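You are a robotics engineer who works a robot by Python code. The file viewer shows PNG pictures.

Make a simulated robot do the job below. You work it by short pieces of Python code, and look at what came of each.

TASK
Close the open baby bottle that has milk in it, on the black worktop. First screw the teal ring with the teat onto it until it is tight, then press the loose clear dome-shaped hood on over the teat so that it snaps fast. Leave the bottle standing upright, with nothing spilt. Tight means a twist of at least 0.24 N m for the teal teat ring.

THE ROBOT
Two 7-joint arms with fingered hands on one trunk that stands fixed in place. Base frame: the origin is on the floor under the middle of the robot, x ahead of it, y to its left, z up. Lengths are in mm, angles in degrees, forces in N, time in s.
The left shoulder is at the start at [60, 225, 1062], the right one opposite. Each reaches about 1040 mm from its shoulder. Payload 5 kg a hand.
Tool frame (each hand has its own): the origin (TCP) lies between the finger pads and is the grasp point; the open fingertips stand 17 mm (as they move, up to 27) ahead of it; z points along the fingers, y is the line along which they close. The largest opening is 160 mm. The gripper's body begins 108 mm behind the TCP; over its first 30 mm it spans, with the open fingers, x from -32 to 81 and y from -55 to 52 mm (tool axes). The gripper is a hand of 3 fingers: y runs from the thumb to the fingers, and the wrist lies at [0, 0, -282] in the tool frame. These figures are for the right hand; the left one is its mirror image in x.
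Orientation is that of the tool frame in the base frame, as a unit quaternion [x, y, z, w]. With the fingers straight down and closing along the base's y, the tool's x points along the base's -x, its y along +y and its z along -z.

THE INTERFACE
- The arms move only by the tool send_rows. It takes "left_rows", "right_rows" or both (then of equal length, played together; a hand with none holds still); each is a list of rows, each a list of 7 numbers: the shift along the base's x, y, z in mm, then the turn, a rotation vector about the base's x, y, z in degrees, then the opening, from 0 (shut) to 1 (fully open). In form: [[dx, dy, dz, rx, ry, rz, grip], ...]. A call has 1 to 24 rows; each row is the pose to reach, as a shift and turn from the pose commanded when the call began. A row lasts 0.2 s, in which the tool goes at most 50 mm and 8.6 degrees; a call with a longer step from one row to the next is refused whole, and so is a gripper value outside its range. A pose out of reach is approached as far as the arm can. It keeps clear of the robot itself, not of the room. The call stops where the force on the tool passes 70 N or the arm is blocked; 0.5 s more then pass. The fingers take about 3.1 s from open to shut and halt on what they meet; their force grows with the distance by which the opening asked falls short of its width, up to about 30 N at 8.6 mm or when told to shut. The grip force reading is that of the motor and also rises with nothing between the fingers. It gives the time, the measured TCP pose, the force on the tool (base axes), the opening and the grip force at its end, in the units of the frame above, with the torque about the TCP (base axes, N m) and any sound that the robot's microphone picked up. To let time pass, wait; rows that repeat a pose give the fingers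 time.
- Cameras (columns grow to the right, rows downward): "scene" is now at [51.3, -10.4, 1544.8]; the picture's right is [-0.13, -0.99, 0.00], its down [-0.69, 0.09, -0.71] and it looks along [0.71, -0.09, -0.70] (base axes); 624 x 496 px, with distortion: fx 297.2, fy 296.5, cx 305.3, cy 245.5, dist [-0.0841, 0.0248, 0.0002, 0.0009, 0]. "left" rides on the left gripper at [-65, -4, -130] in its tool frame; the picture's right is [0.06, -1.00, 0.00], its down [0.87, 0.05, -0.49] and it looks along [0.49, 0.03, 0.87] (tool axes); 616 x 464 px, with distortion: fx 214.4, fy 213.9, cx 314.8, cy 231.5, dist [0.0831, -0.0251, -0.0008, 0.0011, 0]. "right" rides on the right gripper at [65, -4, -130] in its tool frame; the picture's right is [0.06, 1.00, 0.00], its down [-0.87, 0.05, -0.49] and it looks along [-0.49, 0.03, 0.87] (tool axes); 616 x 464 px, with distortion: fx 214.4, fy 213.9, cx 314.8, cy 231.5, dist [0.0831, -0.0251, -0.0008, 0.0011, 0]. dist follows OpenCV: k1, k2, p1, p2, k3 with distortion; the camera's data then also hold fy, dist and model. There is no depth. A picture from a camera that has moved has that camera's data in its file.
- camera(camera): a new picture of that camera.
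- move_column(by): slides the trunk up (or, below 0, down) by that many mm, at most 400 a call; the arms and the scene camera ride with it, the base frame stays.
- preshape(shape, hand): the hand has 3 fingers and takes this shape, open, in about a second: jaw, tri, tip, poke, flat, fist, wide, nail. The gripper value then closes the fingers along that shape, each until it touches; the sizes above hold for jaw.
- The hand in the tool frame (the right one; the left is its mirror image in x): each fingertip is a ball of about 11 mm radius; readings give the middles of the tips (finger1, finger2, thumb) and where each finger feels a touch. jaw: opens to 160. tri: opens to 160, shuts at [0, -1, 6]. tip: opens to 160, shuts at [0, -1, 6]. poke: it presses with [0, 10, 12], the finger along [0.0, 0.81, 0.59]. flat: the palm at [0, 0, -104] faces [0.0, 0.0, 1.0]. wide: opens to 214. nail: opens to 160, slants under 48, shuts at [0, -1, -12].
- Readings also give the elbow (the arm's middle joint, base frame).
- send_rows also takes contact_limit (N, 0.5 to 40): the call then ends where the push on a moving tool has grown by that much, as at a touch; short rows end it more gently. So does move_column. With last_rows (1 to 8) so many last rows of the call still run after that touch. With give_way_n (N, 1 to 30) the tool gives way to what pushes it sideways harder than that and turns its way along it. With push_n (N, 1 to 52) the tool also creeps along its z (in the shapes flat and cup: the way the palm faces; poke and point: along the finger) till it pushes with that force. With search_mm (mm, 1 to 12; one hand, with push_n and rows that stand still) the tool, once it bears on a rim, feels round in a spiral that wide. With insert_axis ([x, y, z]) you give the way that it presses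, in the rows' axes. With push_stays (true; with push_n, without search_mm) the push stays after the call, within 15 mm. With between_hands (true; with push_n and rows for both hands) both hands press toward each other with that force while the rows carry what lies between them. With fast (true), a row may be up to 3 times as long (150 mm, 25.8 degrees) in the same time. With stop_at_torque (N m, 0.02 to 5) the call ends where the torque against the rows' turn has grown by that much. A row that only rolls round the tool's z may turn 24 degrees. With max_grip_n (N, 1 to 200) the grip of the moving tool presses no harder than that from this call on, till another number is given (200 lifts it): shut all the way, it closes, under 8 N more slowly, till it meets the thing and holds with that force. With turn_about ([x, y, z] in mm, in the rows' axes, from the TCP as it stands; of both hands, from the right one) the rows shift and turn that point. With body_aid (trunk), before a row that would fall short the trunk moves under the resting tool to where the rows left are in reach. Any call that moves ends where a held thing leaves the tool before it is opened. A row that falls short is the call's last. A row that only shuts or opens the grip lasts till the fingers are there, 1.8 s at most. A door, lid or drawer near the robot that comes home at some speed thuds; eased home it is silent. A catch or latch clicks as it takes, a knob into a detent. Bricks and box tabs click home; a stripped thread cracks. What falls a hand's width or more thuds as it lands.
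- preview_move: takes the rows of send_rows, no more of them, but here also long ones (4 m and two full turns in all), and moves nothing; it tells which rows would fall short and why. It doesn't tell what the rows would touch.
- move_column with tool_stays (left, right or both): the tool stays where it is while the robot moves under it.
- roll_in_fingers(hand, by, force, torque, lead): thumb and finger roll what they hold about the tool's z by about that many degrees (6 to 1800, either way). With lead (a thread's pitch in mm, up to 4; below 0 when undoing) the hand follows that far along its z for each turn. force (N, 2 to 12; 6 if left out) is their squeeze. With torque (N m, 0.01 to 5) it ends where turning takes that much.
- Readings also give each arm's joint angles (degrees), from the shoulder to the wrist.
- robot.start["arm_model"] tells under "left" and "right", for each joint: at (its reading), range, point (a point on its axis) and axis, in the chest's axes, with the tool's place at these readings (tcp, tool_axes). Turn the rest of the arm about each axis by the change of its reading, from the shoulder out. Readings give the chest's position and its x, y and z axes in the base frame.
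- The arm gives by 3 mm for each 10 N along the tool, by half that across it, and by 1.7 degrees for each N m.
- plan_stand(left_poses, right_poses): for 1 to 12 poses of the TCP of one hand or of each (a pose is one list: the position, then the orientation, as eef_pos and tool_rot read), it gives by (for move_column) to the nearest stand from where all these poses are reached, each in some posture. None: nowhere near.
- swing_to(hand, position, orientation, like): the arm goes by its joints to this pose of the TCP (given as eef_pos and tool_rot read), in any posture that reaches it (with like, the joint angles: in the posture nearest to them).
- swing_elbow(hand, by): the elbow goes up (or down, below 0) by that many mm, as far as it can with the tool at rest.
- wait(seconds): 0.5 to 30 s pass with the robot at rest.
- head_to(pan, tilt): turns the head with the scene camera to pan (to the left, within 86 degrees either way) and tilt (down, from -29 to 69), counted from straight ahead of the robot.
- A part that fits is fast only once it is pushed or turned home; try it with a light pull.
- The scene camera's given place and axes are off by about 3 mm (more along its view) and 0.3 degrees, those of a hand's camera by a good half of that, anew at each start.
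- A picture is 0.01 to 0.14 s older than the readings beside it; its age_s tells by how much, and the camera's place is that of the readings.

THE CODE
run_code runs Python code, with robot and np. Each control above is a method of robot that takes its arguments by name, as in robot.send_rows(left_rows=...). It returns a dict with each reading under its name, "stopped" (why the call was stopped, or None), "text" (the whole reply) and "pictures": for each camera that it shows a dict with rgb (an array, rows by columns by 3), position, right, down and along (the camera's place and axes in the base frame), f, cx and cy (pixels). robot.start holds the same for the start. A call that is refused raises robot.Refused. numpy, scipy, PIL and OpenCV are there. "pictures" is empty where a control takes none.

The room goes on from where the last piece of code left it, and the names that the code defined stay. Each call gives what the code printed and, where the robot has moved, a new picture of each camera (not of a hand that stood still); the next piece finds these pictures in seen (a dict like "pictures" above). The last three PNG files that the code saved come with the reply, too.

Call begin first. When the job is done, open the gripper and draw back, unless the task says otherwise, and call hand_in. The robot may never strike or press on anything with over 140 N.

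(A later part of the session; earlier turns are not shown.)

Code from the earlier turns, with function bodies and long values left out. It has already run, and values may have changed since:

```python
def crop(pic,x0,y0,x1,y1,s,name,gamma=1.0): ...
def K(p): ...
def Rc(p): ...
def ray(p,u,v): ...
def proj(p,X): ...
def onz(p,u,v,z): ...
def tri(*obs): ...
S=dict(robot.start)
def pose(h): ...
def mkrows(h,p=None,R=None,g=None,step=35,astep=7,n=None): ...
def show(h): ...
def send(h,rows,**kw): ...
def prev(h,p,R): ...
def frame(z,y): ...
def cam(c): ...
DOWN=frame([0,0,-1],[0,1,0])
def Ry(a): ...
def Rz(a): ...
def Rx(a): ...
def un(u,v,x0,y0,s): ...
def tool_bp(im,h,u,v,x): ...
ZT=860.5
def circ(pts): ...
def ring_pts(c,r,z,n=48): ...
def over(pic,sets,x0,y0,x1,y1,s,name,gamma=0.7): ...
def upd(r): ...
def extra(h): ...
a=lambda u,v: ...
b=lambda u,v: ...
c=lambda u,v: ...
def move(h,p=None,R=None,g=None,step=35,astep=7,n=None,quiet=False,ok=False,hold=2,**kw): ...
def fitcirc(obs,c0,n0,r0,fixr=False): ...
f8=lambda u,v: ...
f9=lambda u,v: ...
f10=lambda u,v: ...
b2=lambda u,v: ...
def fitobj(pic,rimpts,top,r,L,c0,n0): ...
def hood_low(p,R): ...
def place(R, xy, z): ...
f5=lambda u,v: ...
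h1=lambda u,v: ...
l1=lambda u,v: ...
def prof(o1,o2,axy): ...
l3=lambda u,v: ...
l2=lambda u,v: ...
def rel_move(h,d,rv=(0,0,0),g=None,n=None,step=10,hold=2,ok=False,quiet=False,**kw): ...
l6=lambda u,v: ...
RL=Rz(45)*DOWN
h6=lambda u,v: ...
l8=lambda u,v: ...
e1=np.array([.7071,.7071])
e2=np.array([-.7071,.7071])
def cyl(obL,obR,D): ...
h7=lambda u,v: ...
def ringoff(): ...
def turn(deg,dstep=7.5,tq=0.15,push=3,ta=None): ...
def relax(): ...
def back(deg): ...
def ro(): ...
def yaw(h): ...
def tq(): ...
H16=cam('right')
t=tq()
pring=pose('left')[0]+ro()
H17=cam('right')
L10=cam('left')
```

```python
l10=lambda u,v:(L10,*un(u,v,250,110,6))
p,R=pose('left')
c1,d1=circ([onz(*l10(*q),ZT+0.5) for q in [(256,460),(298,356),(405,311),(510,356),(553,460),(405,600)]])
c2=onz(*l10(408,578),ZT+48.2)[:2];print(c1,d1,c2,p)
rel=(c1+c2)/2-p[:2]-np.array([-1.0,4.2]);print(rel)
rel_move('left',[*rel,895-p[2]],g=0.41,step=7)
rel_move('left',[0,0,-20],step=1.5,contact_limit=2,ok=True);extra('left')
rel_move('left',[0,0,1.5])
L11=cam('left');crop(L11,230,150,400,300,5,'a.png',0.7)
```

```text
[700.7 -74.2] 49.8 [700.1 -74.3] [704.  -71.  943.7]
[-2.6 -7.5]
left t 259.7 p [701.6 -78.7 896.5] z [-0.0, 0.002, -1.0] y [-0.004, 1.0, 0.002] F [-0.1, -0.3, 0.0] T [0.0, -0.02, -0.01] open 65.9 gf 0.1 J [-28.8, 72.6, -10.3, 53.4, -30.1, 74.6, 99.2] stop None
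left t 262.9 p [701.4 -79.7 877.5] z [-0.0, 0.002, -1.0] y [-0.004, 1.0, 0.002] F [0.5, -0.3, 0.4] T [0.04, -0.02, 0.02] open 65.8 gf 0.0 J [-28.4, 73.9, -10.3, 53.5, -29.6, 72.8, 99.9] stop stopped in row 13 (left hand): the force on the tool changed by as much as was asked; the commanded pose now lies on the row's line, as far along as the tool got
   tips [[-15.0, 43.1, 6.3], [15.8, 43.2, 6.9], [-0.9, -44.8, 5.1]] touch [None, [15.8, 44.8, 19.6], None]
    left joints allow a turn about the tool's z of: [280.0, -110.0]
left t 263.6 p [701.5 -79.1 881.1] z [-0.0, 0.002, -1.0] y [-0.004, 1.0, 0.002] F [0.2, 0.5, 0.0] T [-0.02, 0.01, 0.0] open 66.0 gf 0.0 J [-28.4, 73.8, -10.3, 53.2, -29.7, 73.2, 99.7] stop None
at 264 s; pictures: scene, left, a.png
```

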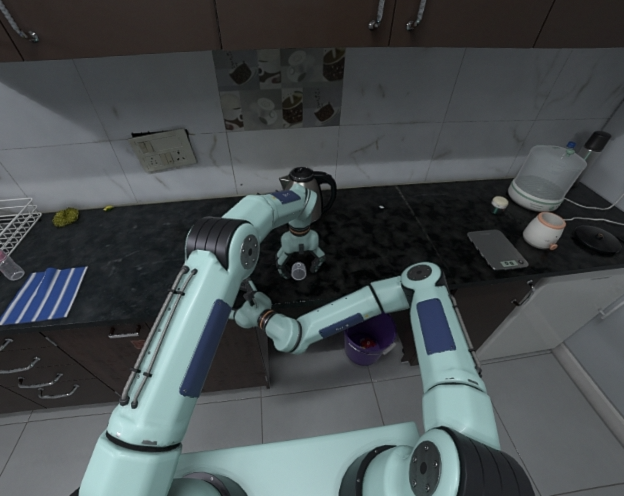

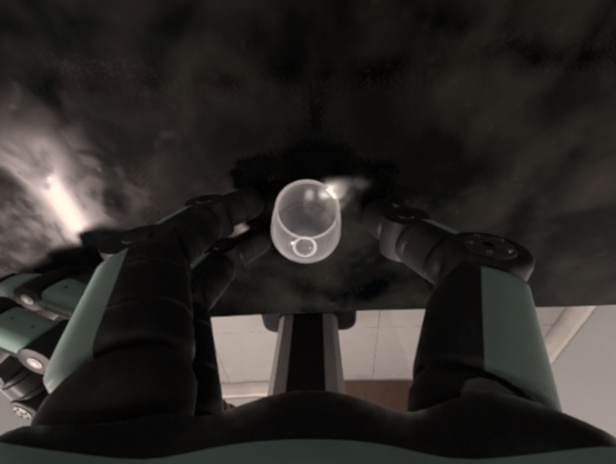

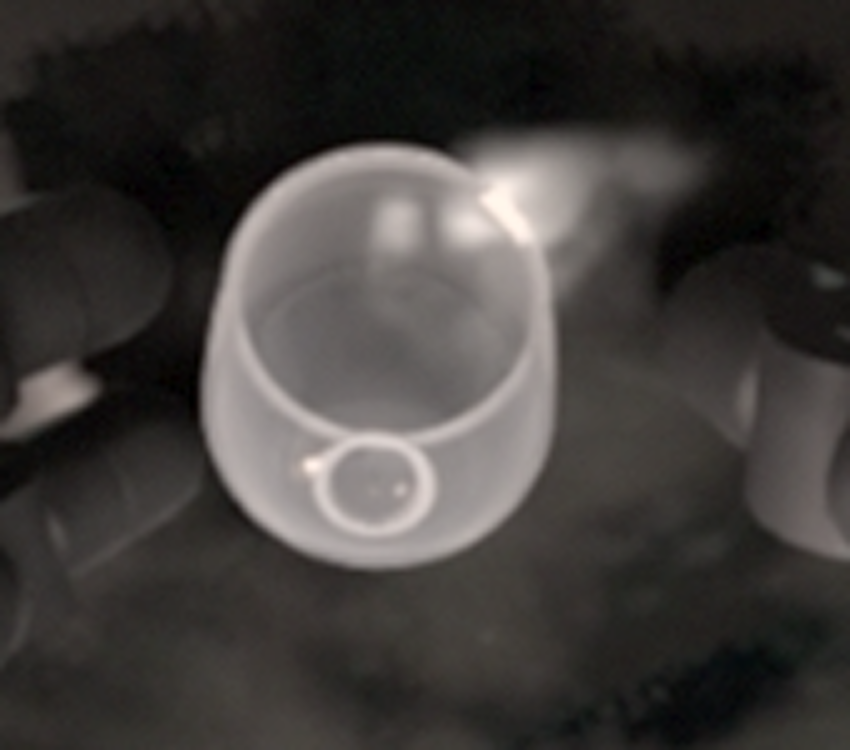

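```python
rel_move('left',[0,2,0])
send('left',[[0,0,0,0,0,0,0]]*4,max_grip_n=5);show('left');extra('left');print(circ(S['left_fingertips']))
L12=cam('left');crop(L12,230,150,400,300,5,'a.png',0.7)
rel_move('left',[0,0,6],step=3);upd(robot.wait(seconds=3));show('left');extra('left')
L13=cam('left');crop(L13,230,150,400,300,5,'b.png',0.7)
```

```text
left t 264.3 p [702.3 -78.3 880.9] z [-0.0, 0.002, -1.0] y [-0.004, 1.0, 0.002] F [0.3, -0.4, -0.7] T [0.03, 0.01, 0.01] open 65.8 gf 0.0 J [-28.3, 73.6, -10.4, 53.5, -29.6, 73.0, 99.6] stop None
left t 266.5 p [702.3 -78.4 880.8] z [-0.0, 0.002, -1.0] y [-0.004, 1.0, 0.002] F [-0.6, -0.4, -0.2] T [0.0, -0.01, 0.0] open 39.7 gf 5.0 J [-28.3, 73.6, -10.4, 53.5, -29.6, 73.0, 99.6] stop None
   tips [[-14.7, 30.1, 6.0], [14.7, 28.9, 5.5], [0.0, -32.2, 5.6]] touch [[-11.8, 21.6, 6.3], [11.0, 21.2, 7.3], [0.9, -22.1, 5.0]]
    left joints allow a turn about the tool's z of: [280.0, -110.0]
(array([-1.2,  0.4]), 65.3)
left t 267.4 p [702.5 -78.2 886.9] z [-0.0, 0.002, -1.0] y [-0.004, 1.0, 0.002] F [0.3, 0.8, 0.3] T [-0.01, 0.02, -0.02] open 39.7 gf 4.1 J [-28.5, 73.3, -10.4, 53.2, -29.7, 73.7, 99.4] stop None
left t 270.4 p [702.3 -78.2 886.8] z [-0.0, 0.002, -1.0] y [-0.004, 1.0, 0.002] F [-0.2, 0.6, 0.0] T [-0.01, -0.04, 0.04] open 39.7 gf 4.9 J [-28.5, 73.4, -10.4, 53.2, -29.7, 73.7, 99.4] stop None
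   tips [[-14.7, 30.1, 6.0], [14.7, 28.9, 5.5], [0.0, -32.2, 5.6]] touch [[-12.0, 22.5, 6.6], [11.1, 21.0, 6.5], [-0.4, -22.0, 5.2]]
at 270 s; pictures: scene, left, a.png, b.png
```

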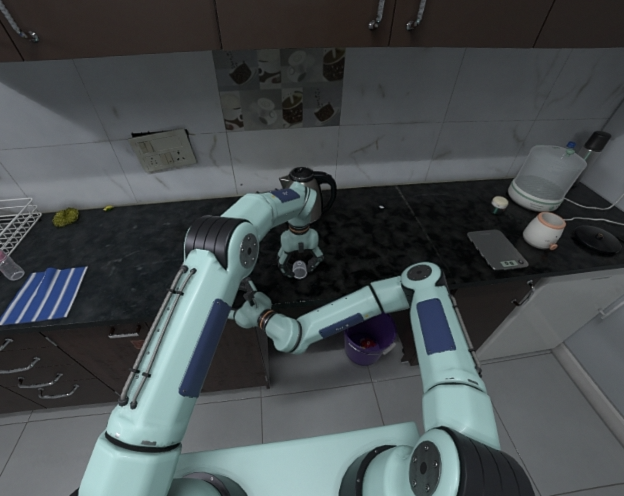

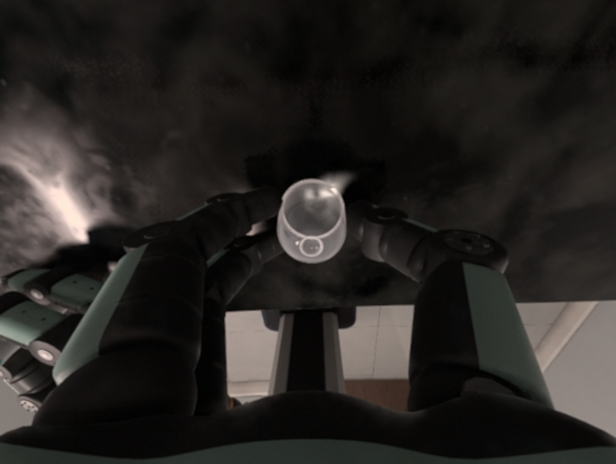

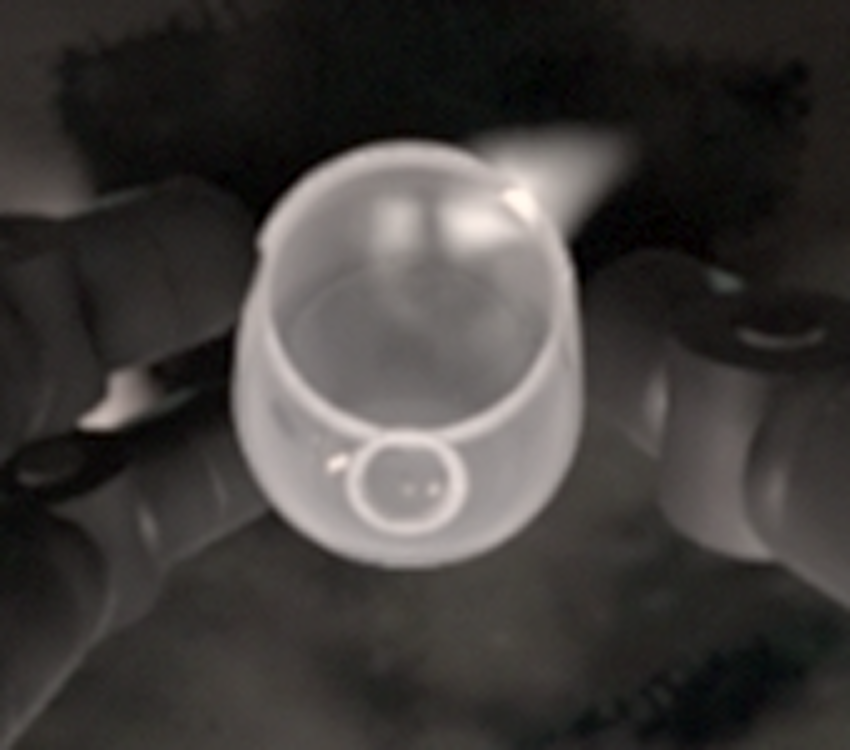

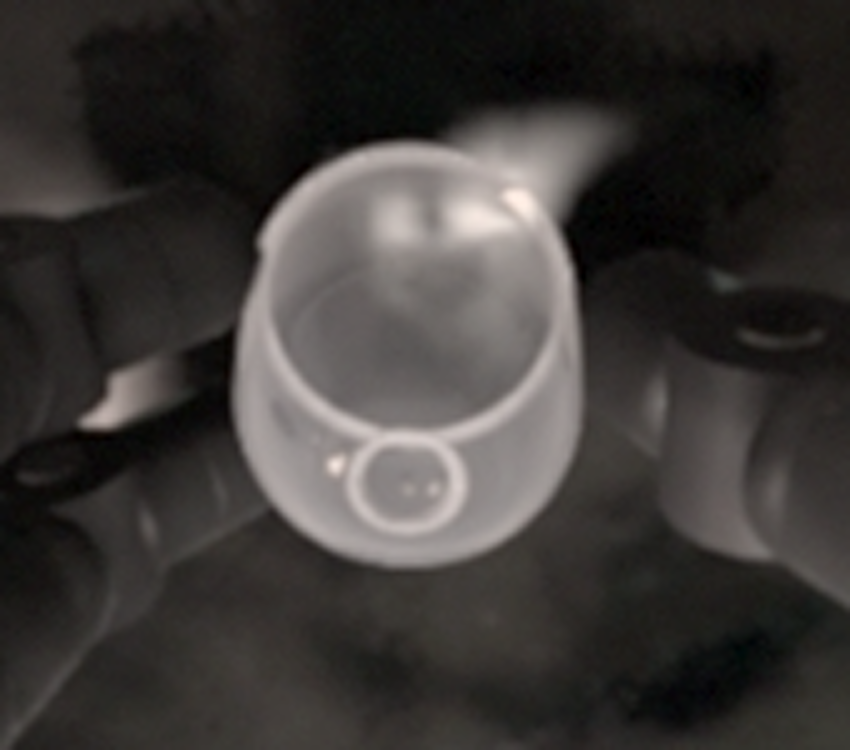

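```python
move('left',[738,-10,888],DOWN,step=7);extra('left')
move('left',[738,110,888],DOWN,step=7);extra('left')
move('left',[735,115,1040],DOWN,step=7);extra('left')
L14=cam('left');crop(L14,230,150,400,300,5,'a.png',0.7)
```

```text
left t 273.2 p [736.8 -10.3 890.1] z [0.0, 0.0, -1.0] y [0.002, 1.0, 0.0] F [0.8, 0.6, 0.0] T [-0.01, 0.01, 0.0] open 39.7 gf 5.0 J [-22.8, 72.6, -11.3, 50.3, -30.4, 75.9, 91.6] stop None
   tips [[-14.7, 30.1, 6.0], [14.7, 28.9, 5.5], [0.0, -32.2, 5.6]] touch [[-11.6, 22.0, 5.7], [10.8, 21.3, 6.3], [0.3, -21.9, 4.8]]
    left joints allow a turn about the tool's z of: [270.0, -120.0]
left t 277.3 p [739.  111.5 886.4] z [0.0, 0.0, -1.0] y [0.002, 1.0, 0.0] F [-0.4, -0.5, -0.2] T [-0.02, -0.01, 0.01] open 39.7 gf 5.0 J [-15.0, 64.5, -12.3, 61.6, -29.0, 68.4, 86.0] stop None
   tips [[-14.7, 30.1, 6.0], [14.7, 28.9, 5.5], [0.0, -32.2, 5.6]] touch [[-12.0, 22.2, 6.3], [11.5, 20.8, 6.8], [1.3, -22.4, 5.2]]
    left joints allow a turn about the tool's z of: [270.0, -140.0]
left t 282.2 p [ 734.7  114.7 1039.5] z [0.002, -0.002, -1.0] y [-0.004, 1.0, -0.002] F [-0.5, 0.1, -0.2] T [-0.02, 0.01, -0.01] open 39.7 gf 5.1 J [-19.2, 54.8, -13.3, 56.8, -34.6, 87.0, 78.9] stop None
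   tips [[-14.7, 30.1, 6.0], [14.7, 28.9, 5.5], [0.0, -32.2, 5.6]] touch [[-11.0, 22.2, 6.0], [10.2, 20.9, 7.3], [1.1, -22.8, 4.7]]
    left joints allow a turn about the tool's z of: [260.0, -170.0]
at 282 s; pictures: scene, left, a.png
```

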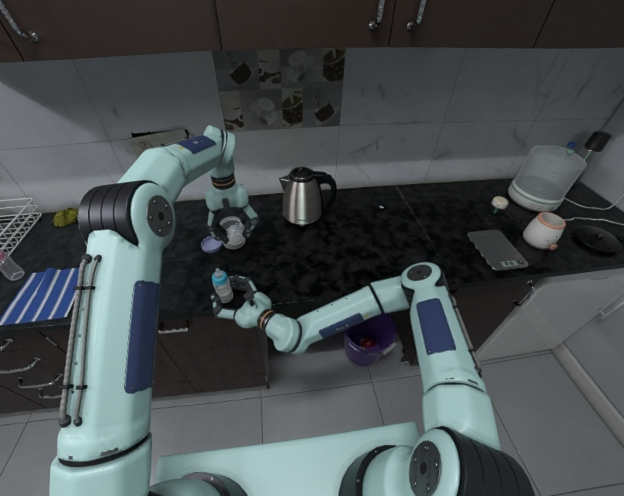

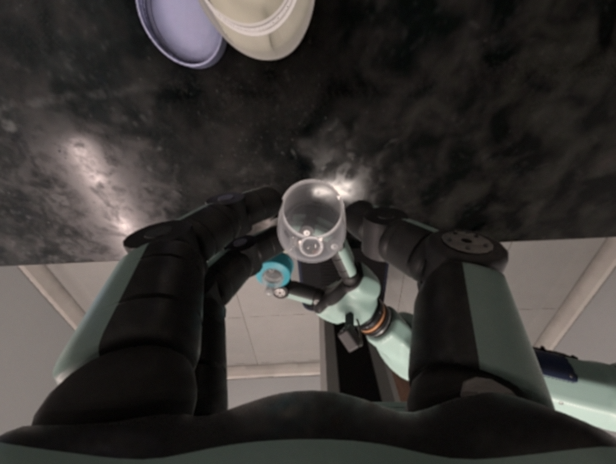

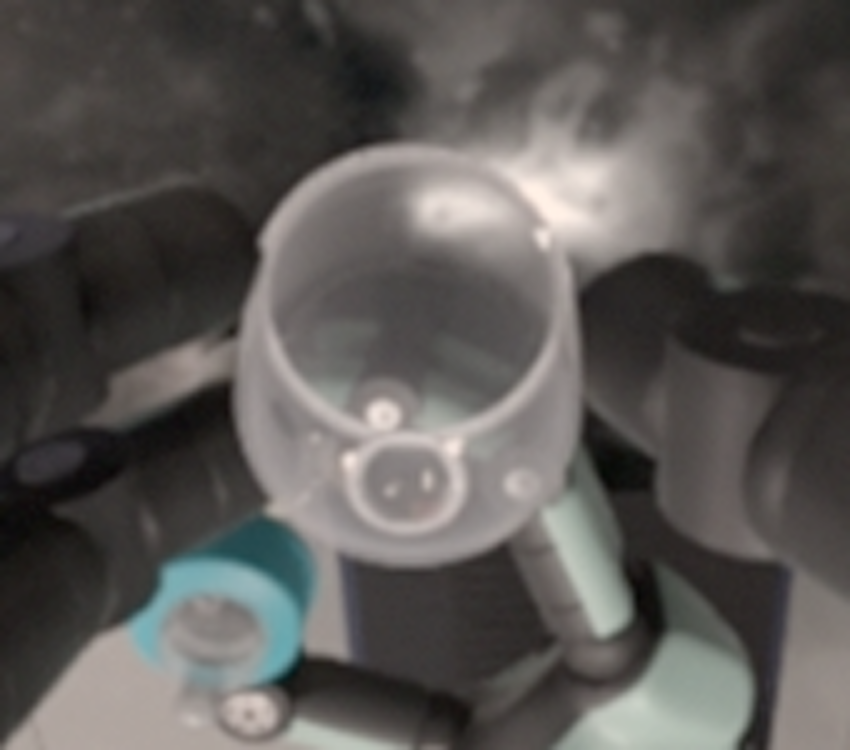

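```python
tp=np.array([633.3,170.2,1037])-RL.apply([-1.2,0.6,0])
move('left',tp,RL,step=7,astep=4);extra('left')
L15=cam('left');crop(L15,230,130,400,300,5,'a.png',0.7)
move('left',[*tp[:2],1001],RL,step=4,contact_limit=2);extra('left')
L16=cam('left');crop(L16,230,130,400,300,5,'b.png',0.7)
H18=cam('right');crop(H18,230,0,420,170,5,'c.png',1.0)
```

```text
left t 286.2 p [ 633.2  169.6 1038.2] z [-0.002, 0.004, -1.0] y [-0.705, 0.709, 0.004] F [0.8, -0.4, 0.3] T [0.04, -0.03, -0.01] open 39.7 gf 4.9 J [-27.1, 38.9, -25.1, 88.0, -24.3, 68.7, 125.6] stop None
   tips [[-14.7, 30.1, 6.0], [14.7, 28.9, 5.5], [0.0, -32.2, 5.6]] touch [[-12.1, 21.2, 6.1], [10.6, 20.9, 6.7], [0.6, -22.0, 5.0]]
    left joints allow a turn about the tool's z of: [320.0, -150.0]
left t 288.7 p [631.9 167.5 999.9] z [-0.005, -0.004, -1.0] y [-0.709, 0.705, 0.0] F [0.1, -0.6, -0.2] T [0.02, -0.04, -0.01] open 39.0 gf 5.0 J [-24.4, 40.9, -22.8, 90.4, -23.1, 62.8, 128.5] stop None
   tips [[-14.7, 30.1, 6.0], [14.8, 28.8, 7.6], [0.0, -32.2, 5.6]] touch [[-11.8, 22.4, 6.1], [10.6, 21.6, 7.0], [0.8, -21.9, 5.5]]
    left joints allow a turn about the tool's z of: [320.0, -150.0]
at 289 s; pictures: scene, left, a.png, b.png, c.png
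```

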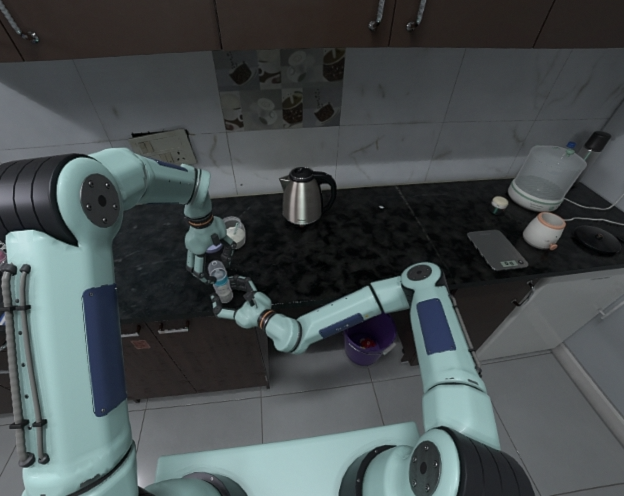

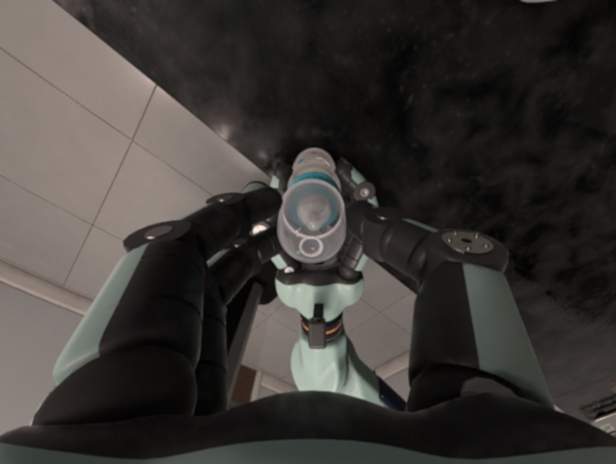

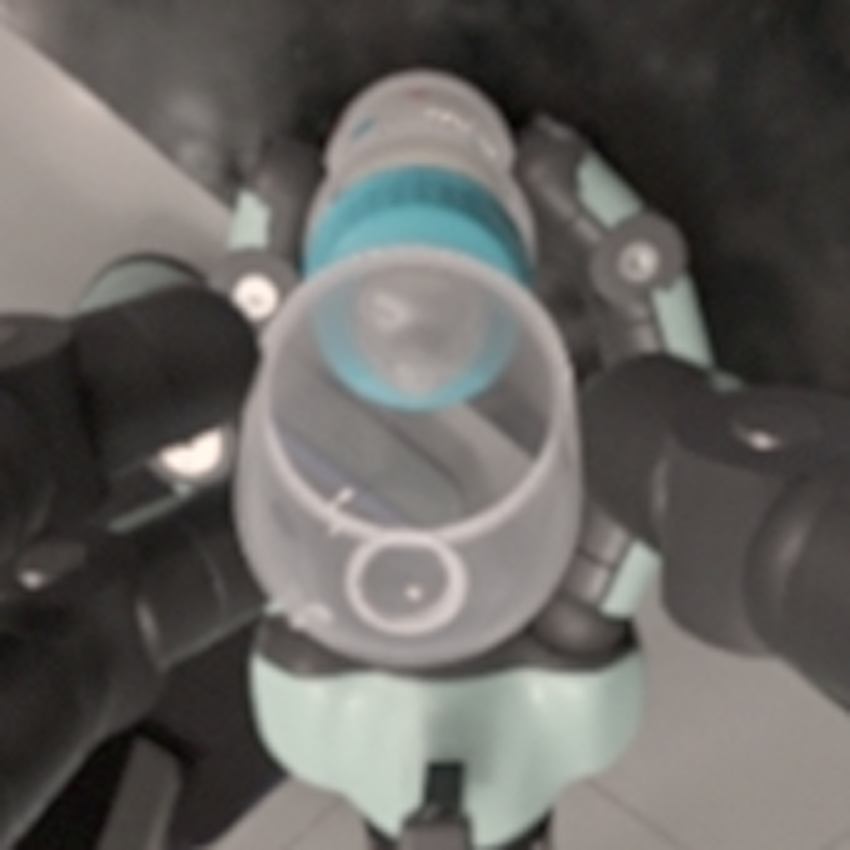

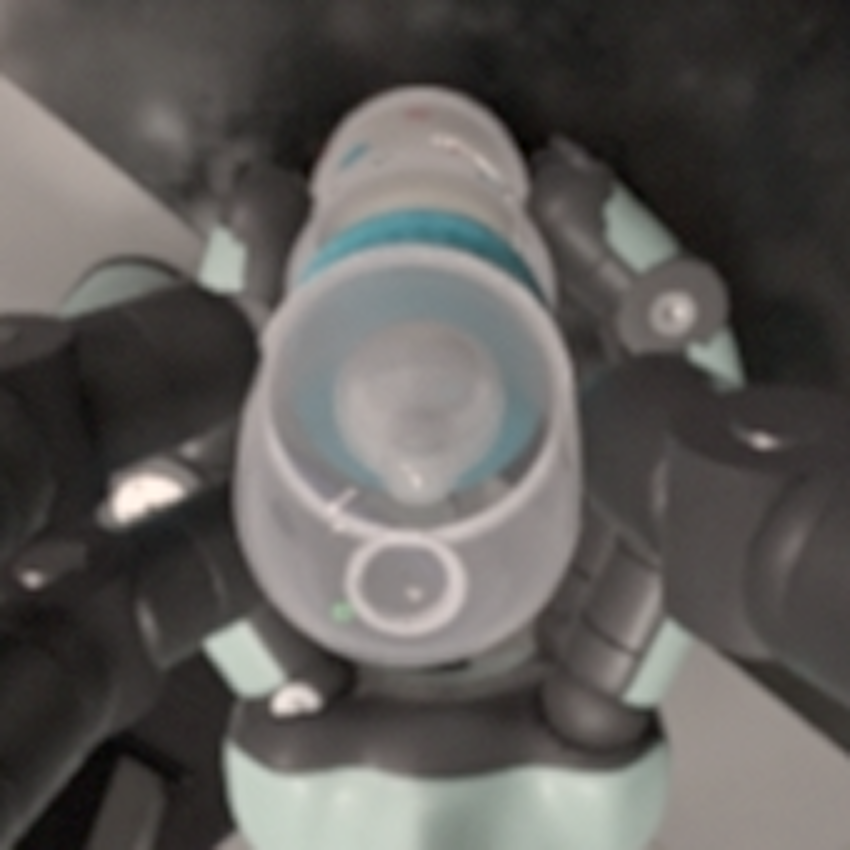

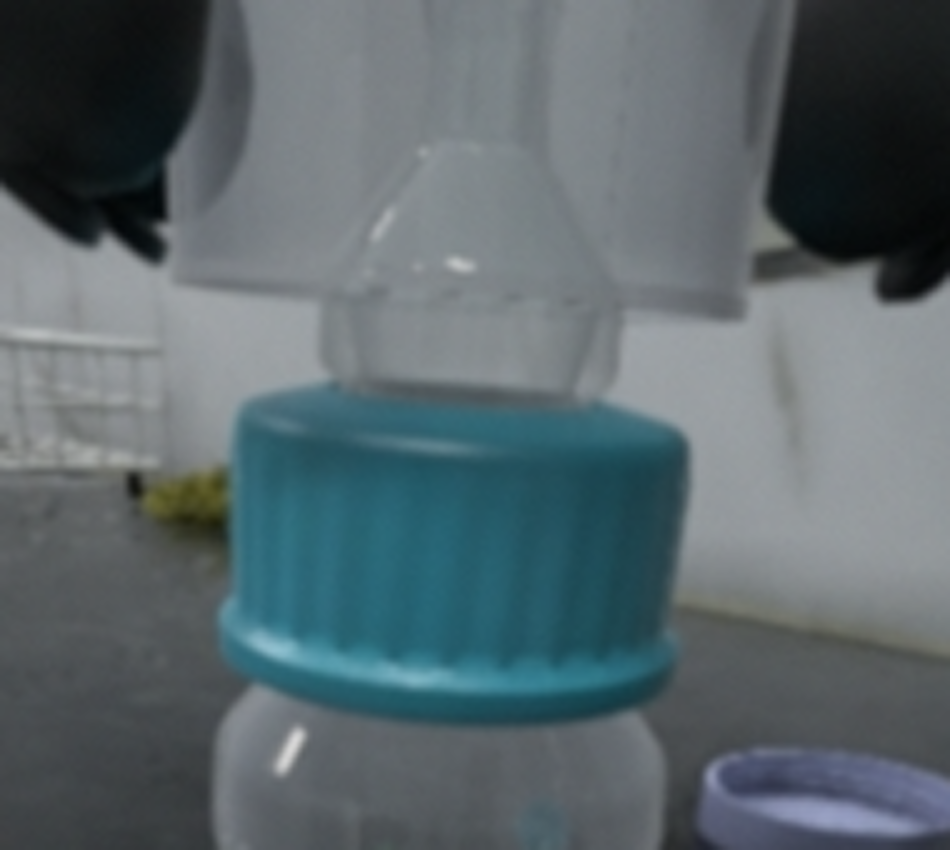

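```python
h18=lambda u,v:(H18,*un(u,v,230,0,5));l16=lambda u,v:(L16,*un(u,v,230,130,5))
p,R=pose('left')
ch=cyl(h18(173,281),h18(747,319),50.0);cg=cyl(h18(236,420),h18(690,450),42);cf=cyl(h18(221,635),h18(677,665),46.5);print(ch,cg,cf)
zm=p[2]-20.3
hm=circ([onz(*l16(*q),zm) for q in [(258,390),(305,285),(410,245),(520,285),(572,390),(520,500),(410,545),(305,500)]]);print('hood mouth',hm)
zr=zm-(ch[1]-cg[1])
print('ring top',circ([onz(*l16(*q),zr) for q in [(298,400),(325,455),(375,490),(470,480),(520,440),(545,385)]]), 'teat',circ([onz(*l16(*q),zr+7) for q in [(335,405),(360,345),(420,321),(480,345),(505,405),(470,465),(365,465)]]))
print('flange',onz(*l16(420,208),zr-17)[:2]-23*e1)
```

```text
(array([635.4, 174. ]), np.float64(981.2), np.float64(981.3)) (array([635.1, 172.3]), np.float64(972.1), np.float64(972.2)) (array([634.1, 171.5]), np.float64(955.0), np.float64(955.1))
hood mouth (array([630.7, 169.2]), 48.3)
ring top (array([630.6, 168.4]), 39.5) teat (array([630.6, 168. ]), 26.5)
flange [632.2 167.5]
at 289 s; pictures: none, as the robot has not moved
```

```python
rel_move('left',[*(-0.9*e2-0.5*e1),-5],step=2)
rel_move('left',[0,0,-21],step=1,contact_limit=2.5,ok=True);extra('left');print(S['text'])
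L17=cam('left');crop(L17,230,130,400,300,5,'b.png',0.7)
H19=cam('right');crop(H19,230,0,420,170,5,'c.png',1.0)
```

```text
left t 289.8 p [632.1 166.9 993.9] z [-0.005, -0.004, -1.0] y [-0.709, 0.705, 0.0] F [-0.2, 0.2, 0.1] T [-0.02, 0.0, 0.01] open 38.4 gf 4.6 J [-24.4, 41.3, -22.8, 90.7, -22.8, 62.0, 128.8] stop None
left t 294.3 p [633.  166.9 977.5] z [-0.005, -0.004, -1.0] y [-0.709, 0.705, 0.0] F [-0.7, 0.1, 0.7] T [0.04, -0.03, -0.01] open 39.3 gf 5.6 J [-23.8, 42.8, -22.7, 91.2, -21.8, 59.5, 129.4] stop stopped in row 20 (left hand): the force on the tool changed by as much as was asked; the commanded pose now lies on the row's line, as far along as the tool got
   tips [[-14.7, 30.1, 6.0], [14.2, 28.3, 6.7], [0.0, -32.2, 5.6]] touch [[-11.7, 21.0, 6.3], [11.1, 21.0, 7.7], [0.8, -22.0, 5.3]]
    left joints allow a turn about the tool's z of: [330.0, -150.0]
t: 294.3
left_eef_pos: [633.0, 166.9, 977.5]
left_tool_rot: [-0.384, 0.923, -0.001, -0.003]
left_force: [-0.7, 0.1, 0.7]
left_torque: [0.04, -0.03, -0.01]
left_opening: 39.3
left_gripper_force: 5.6
left_shape: jaw
left_fingertips: [[-14.7, 30.1, 6.0], [14.2, 28.3, 6.7], [0.0, -32.2, 5.6]]
left_touch: [[-11.7, 21.0, 6.3], [11.1, 21.0, 7.7], [0.8, -22.0, 5.3]]
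left_joint angles: [-23.8, 42.8, -22.7, 91.2, -21.8, 59.5, 129.4]
left_elbow: [339.5, 216.7, 1448.2]
right_eef_pos: [634.2, 169.8, 897.2]
right_tool_rot: [0.694, 0.282, 0.612, -0.254]
right_force: [0.2, -0.2, 1.1]
right_torque: [0.0, 0.1, 0.0]
right_opening: 41.8
right_gripper_force: 20.3
right_shape: jaw
right_fingertips: [[15.6, 31.1, 5.7], [-15.3, 31.2, 6.4], [-0.4, -31.8, 6.0]]
right_touch: [[14.7, 23.3, 3.4], [-15.0, 24.6, 7.4], [0.0, -23.3, 4.5]]
right_joint angles: [24.7, 90.5, 42.1, 113.2, -13.7, -61.3, 40.5]
right_elbow: [432.8, -349.1, 1086.3]
left joints allow a turn about the tool's z of: [330.0, -150.0]
trunk travel left (down, up): [-550.0, 40.0]
chest position: [1.0, 1.2, 1161.5]
chest axes: [[1.0, 0.0001, 0.0], [-0.0001, 1.0, 0.0], [0.0, 0.0, 1.0]]
head pan, tilt: [-7.4, 44.4]
stopped in row 20 (left hand): the force on the tool changed by as much as was asked; the commanded pose now lies on the row's line, as far along as the tool got
at 294 s; pictures: scene, left, b.png, c.png
```

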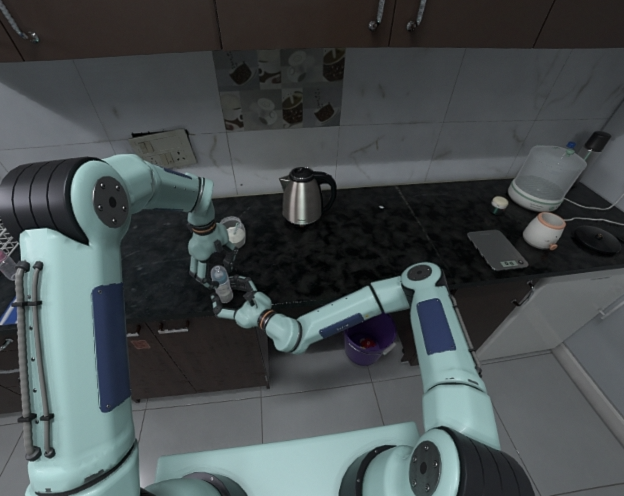

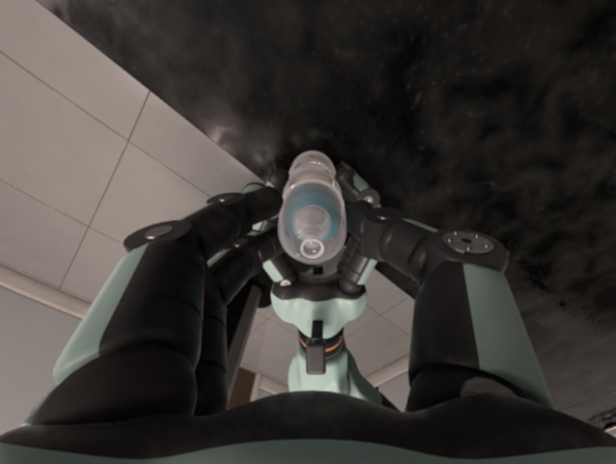

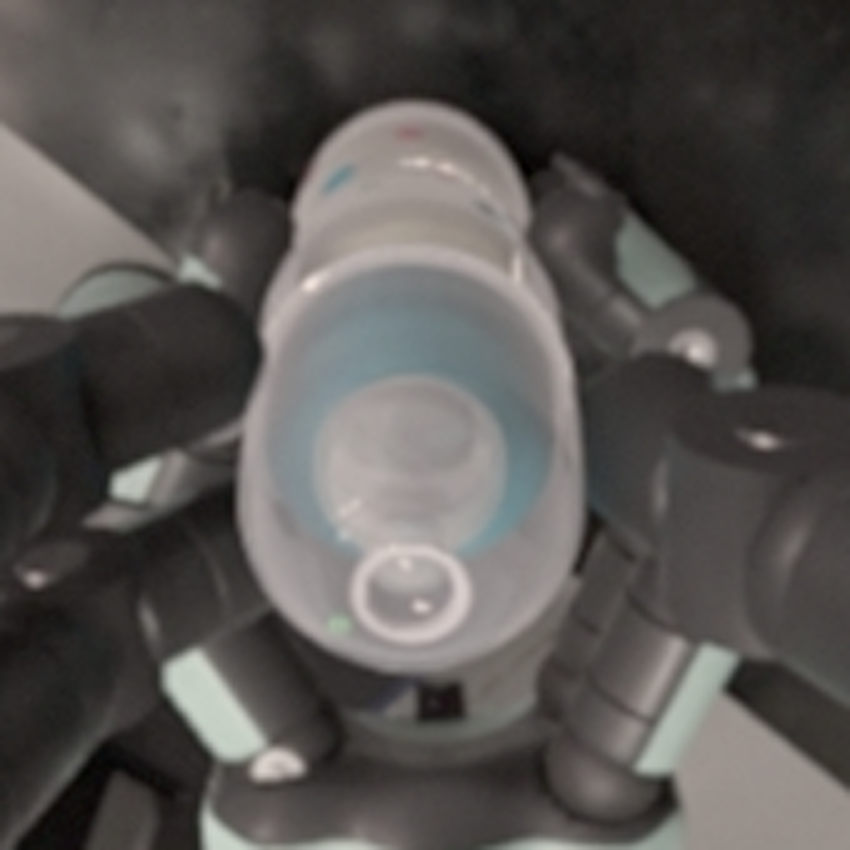

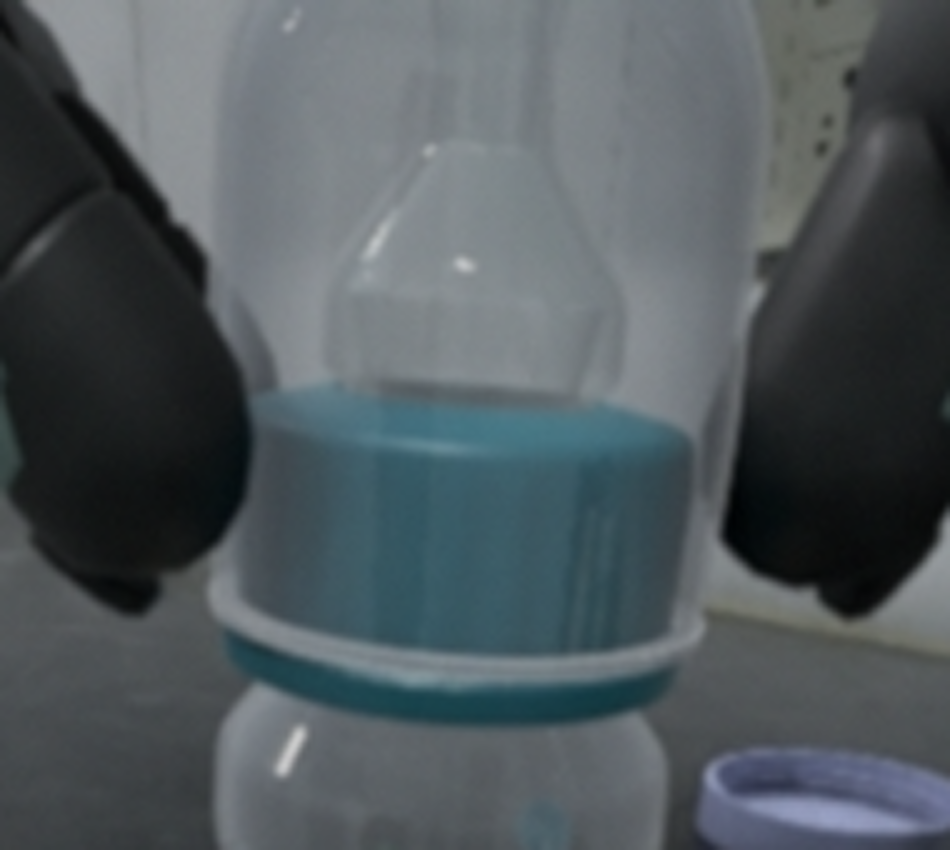

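```python
send('left',[[0,0,0,0,0,0,0]]*8,max_grip_n=22);show('left');extra('left')
base=set(l.split(':')[0] for l in S['text'].split('\n'))
def news(): return [l for l in S['text'].split('\n') if l.split(':')[0] not in base]
for i in range(8):
    rel_move('left',[0,0,-1.2],step=0.6,hold=3,quiet=True)
    n_=news();print(i,S['left_eef_pos'],S['left_force'],S['left_torque'],S['left_opening'],S['left_gripper_force'],'R',S['right_force'],n_)
    if any('click' in l or 'snap' in l for l in n_) or S['left_force'][2]>20: break
H20=cam('right');crop(H20,230,0,420,170,5,'c.png',1.0)
```

```text
left t 296.1 p [633.1 166.9 977.3] z [-0.005, -0.004, -1.0] y [-0.709, 0.705, 0.0] F [-0.9, 0.8, -0.5] T [0.0, 0.04, 0.0] open 37.7 gf 21.8 J [-23.7, 42.8, -22.7, 91.2, -21.8, 59.6, 129.4] stop None
   tips [[-14.6, 27.9, 5.5], [14.7, 27.9, 6.4], [-0.4, -28.7, 4.3]] touch [[-11.7, 21.0, 6.3], [12.4, 20.8, 5.9], [1.6, -21.5, 5.7]]
    left joints allow a turn about the tool's z of: [330.0, -150.0]
0 [633.2, 166.9, 977.1] [0.2, 0.3, 2.7] [0.09, 0.02, 0.01] 37.7 22.5 R [-2.3, 0.3, 0.9] ['heard: snap']
at 297 s; pictures: scene, c.png
```

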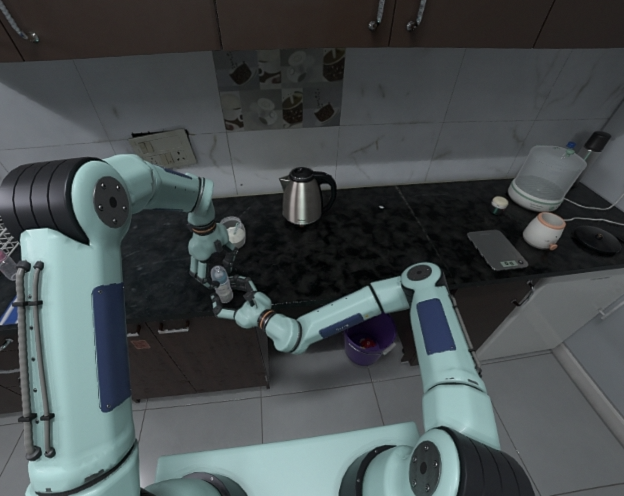

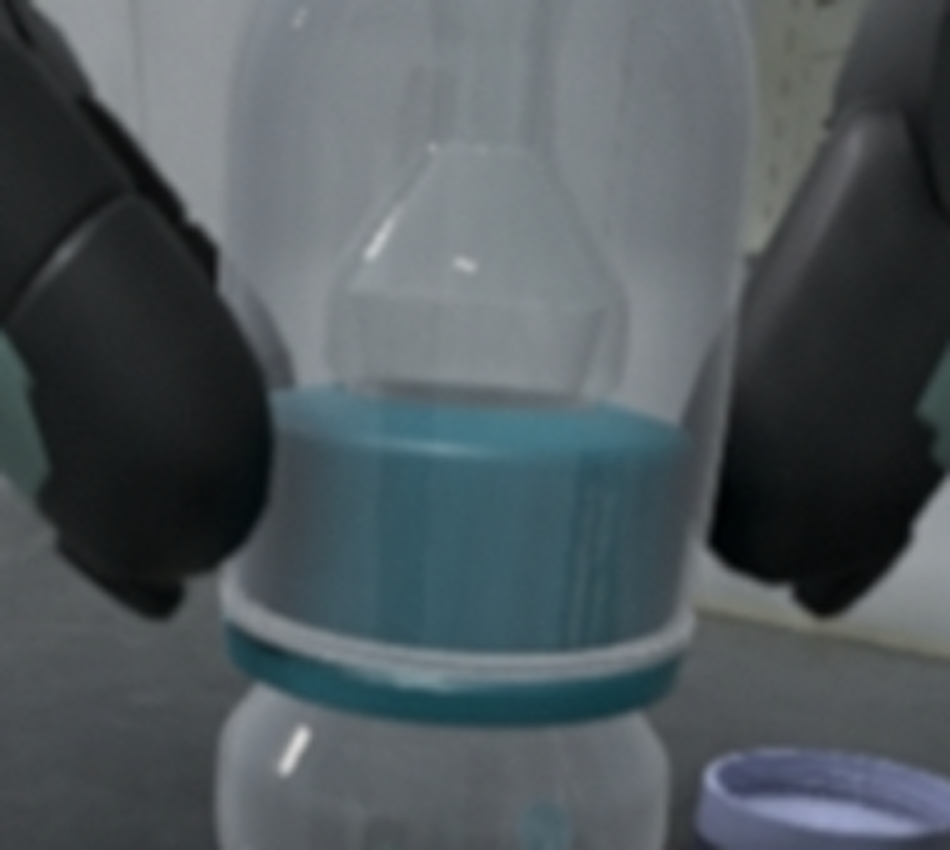

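```python
send('left',[[0,0,0,0,0,0,0]]*5,max_grip_n=14);print(S['left_gripper_force'],news())
dz=0
for i in range(6):
    rel_move('left',[0,0,-1.0],step=0.5,hold=3,quiet=True);dz-=1
    print(i,S['left_eef_pos'],S['left_force'],S['left_opening'],S['left_gripper_force'],'R',S['right_force'],news())
    if S['left_force'][2]>10: break
H21=cam('right');crop(H21,230,0,420,170,5,'a.png',1.0)
for i in range(12):
    rel_move('left',[0,0,0.8 if S['left_force'][2]>2 else 0.5],n=1,hold=4,quiet=True)
    print('up',i,S['left_eef_pos'],S['left_force'],S['left_opening'],'R',S['right_force'],news())
    if S['left_force'][2]<-1.8: break
H22=cam('right');crop(H22,230,0,420,170,5,'b.png',1.0)
```

```text
14.0 []
0 [633.2, 167.4, 977.0] [0.3, 0.8, 4.6] 37.7 13.9 R [0.3, 1.3, 0.0] []
1 [632.2, 167.7, 976.8] [1.1, 0.3, 6.9] 37.8 14.0 R [-0.8, 0.4, 0.8] []
2 [632.7, 167.7, 976.6] [0.6, 1.4, 9.1] 37.9 13.9 R [0.0, 0.4, 1.1] []
3 [633.1, 166.4, 975.2] [-0.1, 1.4, 9.4] 36.7 13.8 R [0.6, 0.5, 0.2] []
4 [633.9, 166.7, 976.1] [0.4, -0.1, 11.9] 36.7 13.9 R [0.4, -0.3, 0.1] []
up 0 [633.8, 166.7, 976.1] [0.2, 1.0, 11.0] 36.7 R [0.6, 0.9, 0.0] []
up 1 [634.2, 166.8, 976.3] [-0.1, 0.9, 8.9] 36.7 R [-0.3, 0.5, 0.2] []
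up 2 [633.8, 166.8, 976.5] [0.4, 0.5, 7.0] 36.8 R [-1.1, 0.9, -0.1] []
up 3 [633.2, 167.5, 976.5] [0.8, -0.1, 4.8] 36.7 R [-1.2, 0.0, 0.5] []
up 4 [633.2, 167.5, 976.5] [0.1, -0.5, 3.8] 36.7 R [-1.0, -0.9, 0.5] []
up 5 [632.7, 167.5, 976.7] [0.9, 0.7, 3.3] 36.3 R [-2.3, 1.1, 0.0] []
up 6 [632.7, 167.5, 976.7] [1.4, -0.1, 3.1] 36.3 R [-2.0, 0.7, 0.8] []
up 7 [632.9, 167.4, 976.8] [0.9, -0.8, 1.1] 37.0 R [-0.5, 0.5, 0.0] []
up 8 [632.9, 167.4, 976.8] [0.8, -1.6, 0.0] 37.0 R [-0.5, -0.3, 0.2] []
up 9 [633.1, 167.3, 977.0] [0.8, -0.5, -1.8] 37.0 R [-0.4, 0.5, 1.3] []
up 10 [633.8, 166.6, 976.5] [0.7, -1.8, -1.6] 37.0 R [-0.6, 0.2, 1.4] []
up 11 [633.8, 167.2, 977.3] [0.3, 0.2, -4.0] 37.0 R [-0.4, -0.2, 2.6] []
at 317 s; pictures: scene, a.png, b.png
```

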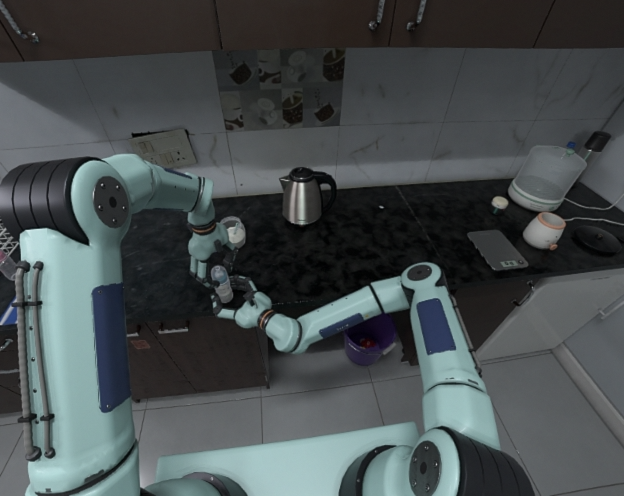

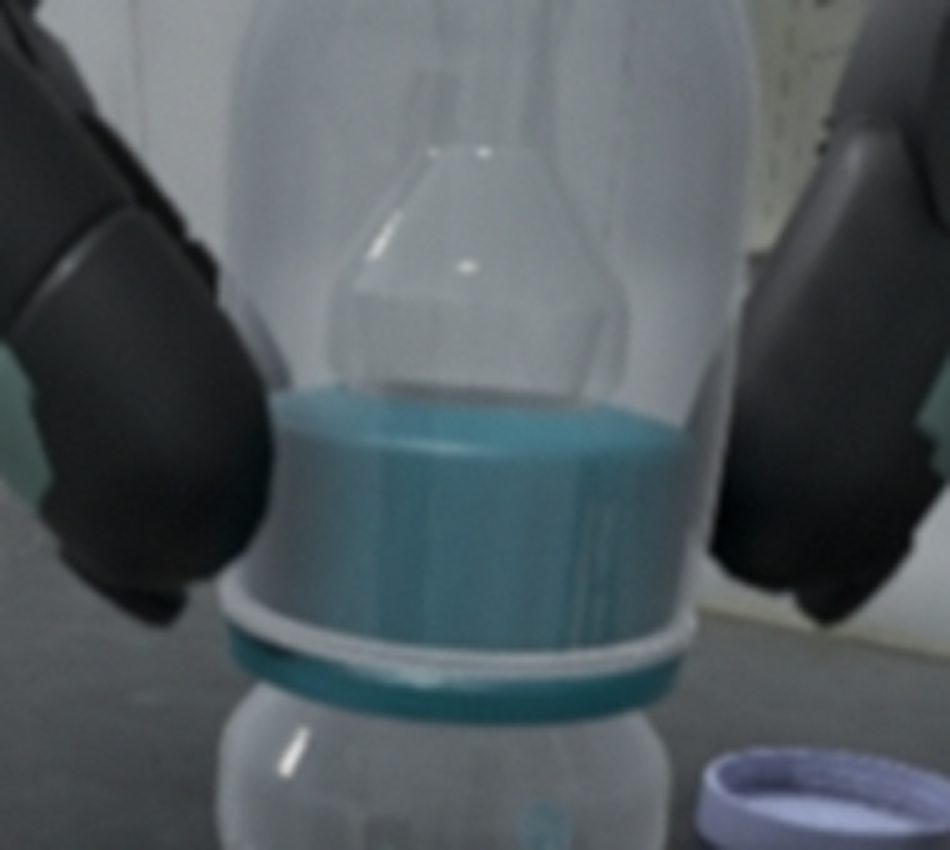

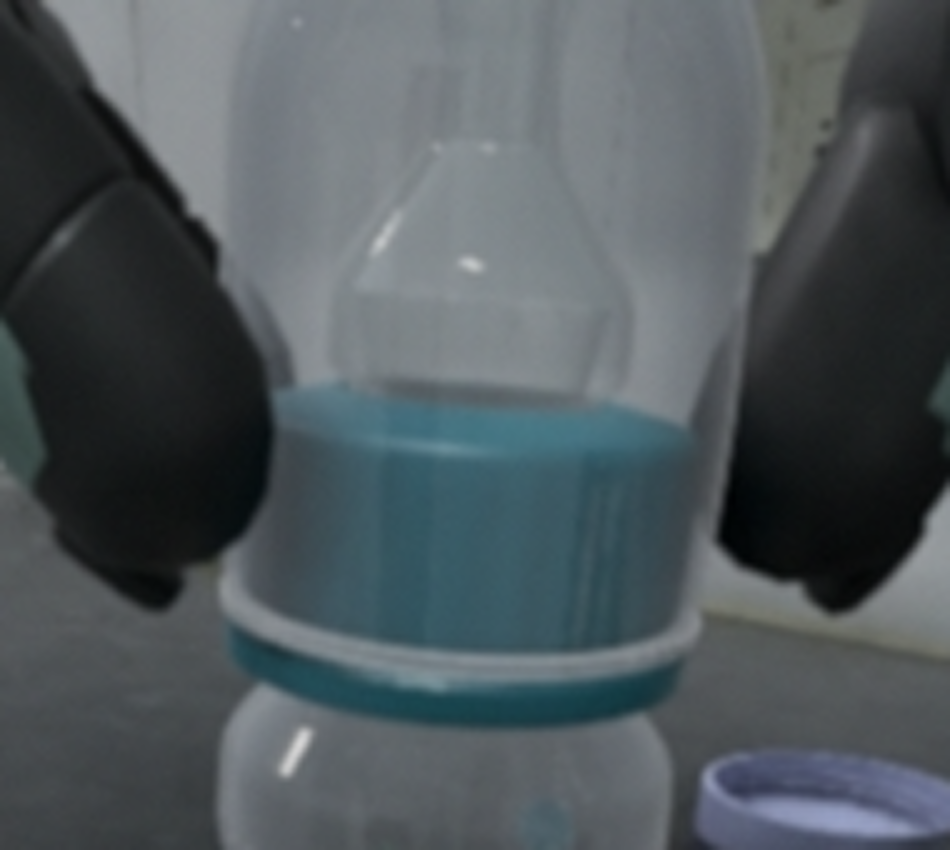

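```python
rel_move('left',[0,0,-1.6],step=0.8,hold=3,quiet=True);print(S['left_force'],news())
send('left',[[0,0,0,0,0,0,0.34]]*4);show('left');print(news())
H23=cam('right');crop(H23,230,0,420,170,5,'a.png',1.0)
send('left',[[0,0,0,0,0,0,0]]*5,max_grip_n=3.5);show('left');print(news())
for i in range(5):
    rel_move('left',[0,0,0.6],n=1,hold=6,quiet=True)
    print('up',i,S['left_eef_pos'],S['left_force'],S['left_opening'],S['left_gripper_force'],'R',S['right_force'],news())
    if S['left_force'][2]<-2: break
H24=cam('right');crop(H24,230,0,420,170,5,'b.png',1.0)
```

```text
[-0.1, 0.1, -0.8] []
left t 320.2 p [633.9 167.1 977.1] z [-0.003, -0.003, -1.0] y [-0.709, 0.705, -0.0] F [-0.4, 0.5, 0.4] T [-0.02, 0.0, 0.0] open 55.1 gf 0.0 J [-23.9, 42.8, -22.8, 91.2, -21.7, 59.6, 129.3] stop None
[]
left t 322.2 p [633.9 167.1 977.1] z [-0.003, -0.003, -1.0] y [-0.709, 0.705, -0.0] F [-0.2, 0.0, 0.2] T [0.03, 0.01, -0.05] open 39.9 gf 3.8 J [-23.9, 42.8, -22.8, 91.1, -21.7, 59.6, 129.3] stop None
[]
up 0 [634.0, 167.1, 977.5] [0.8, -0.4, -2.2] 39.9 3.0 R [0.6, 0.3, 2.5] []
at 324 s; pictures: scene, a.png, b.png
```

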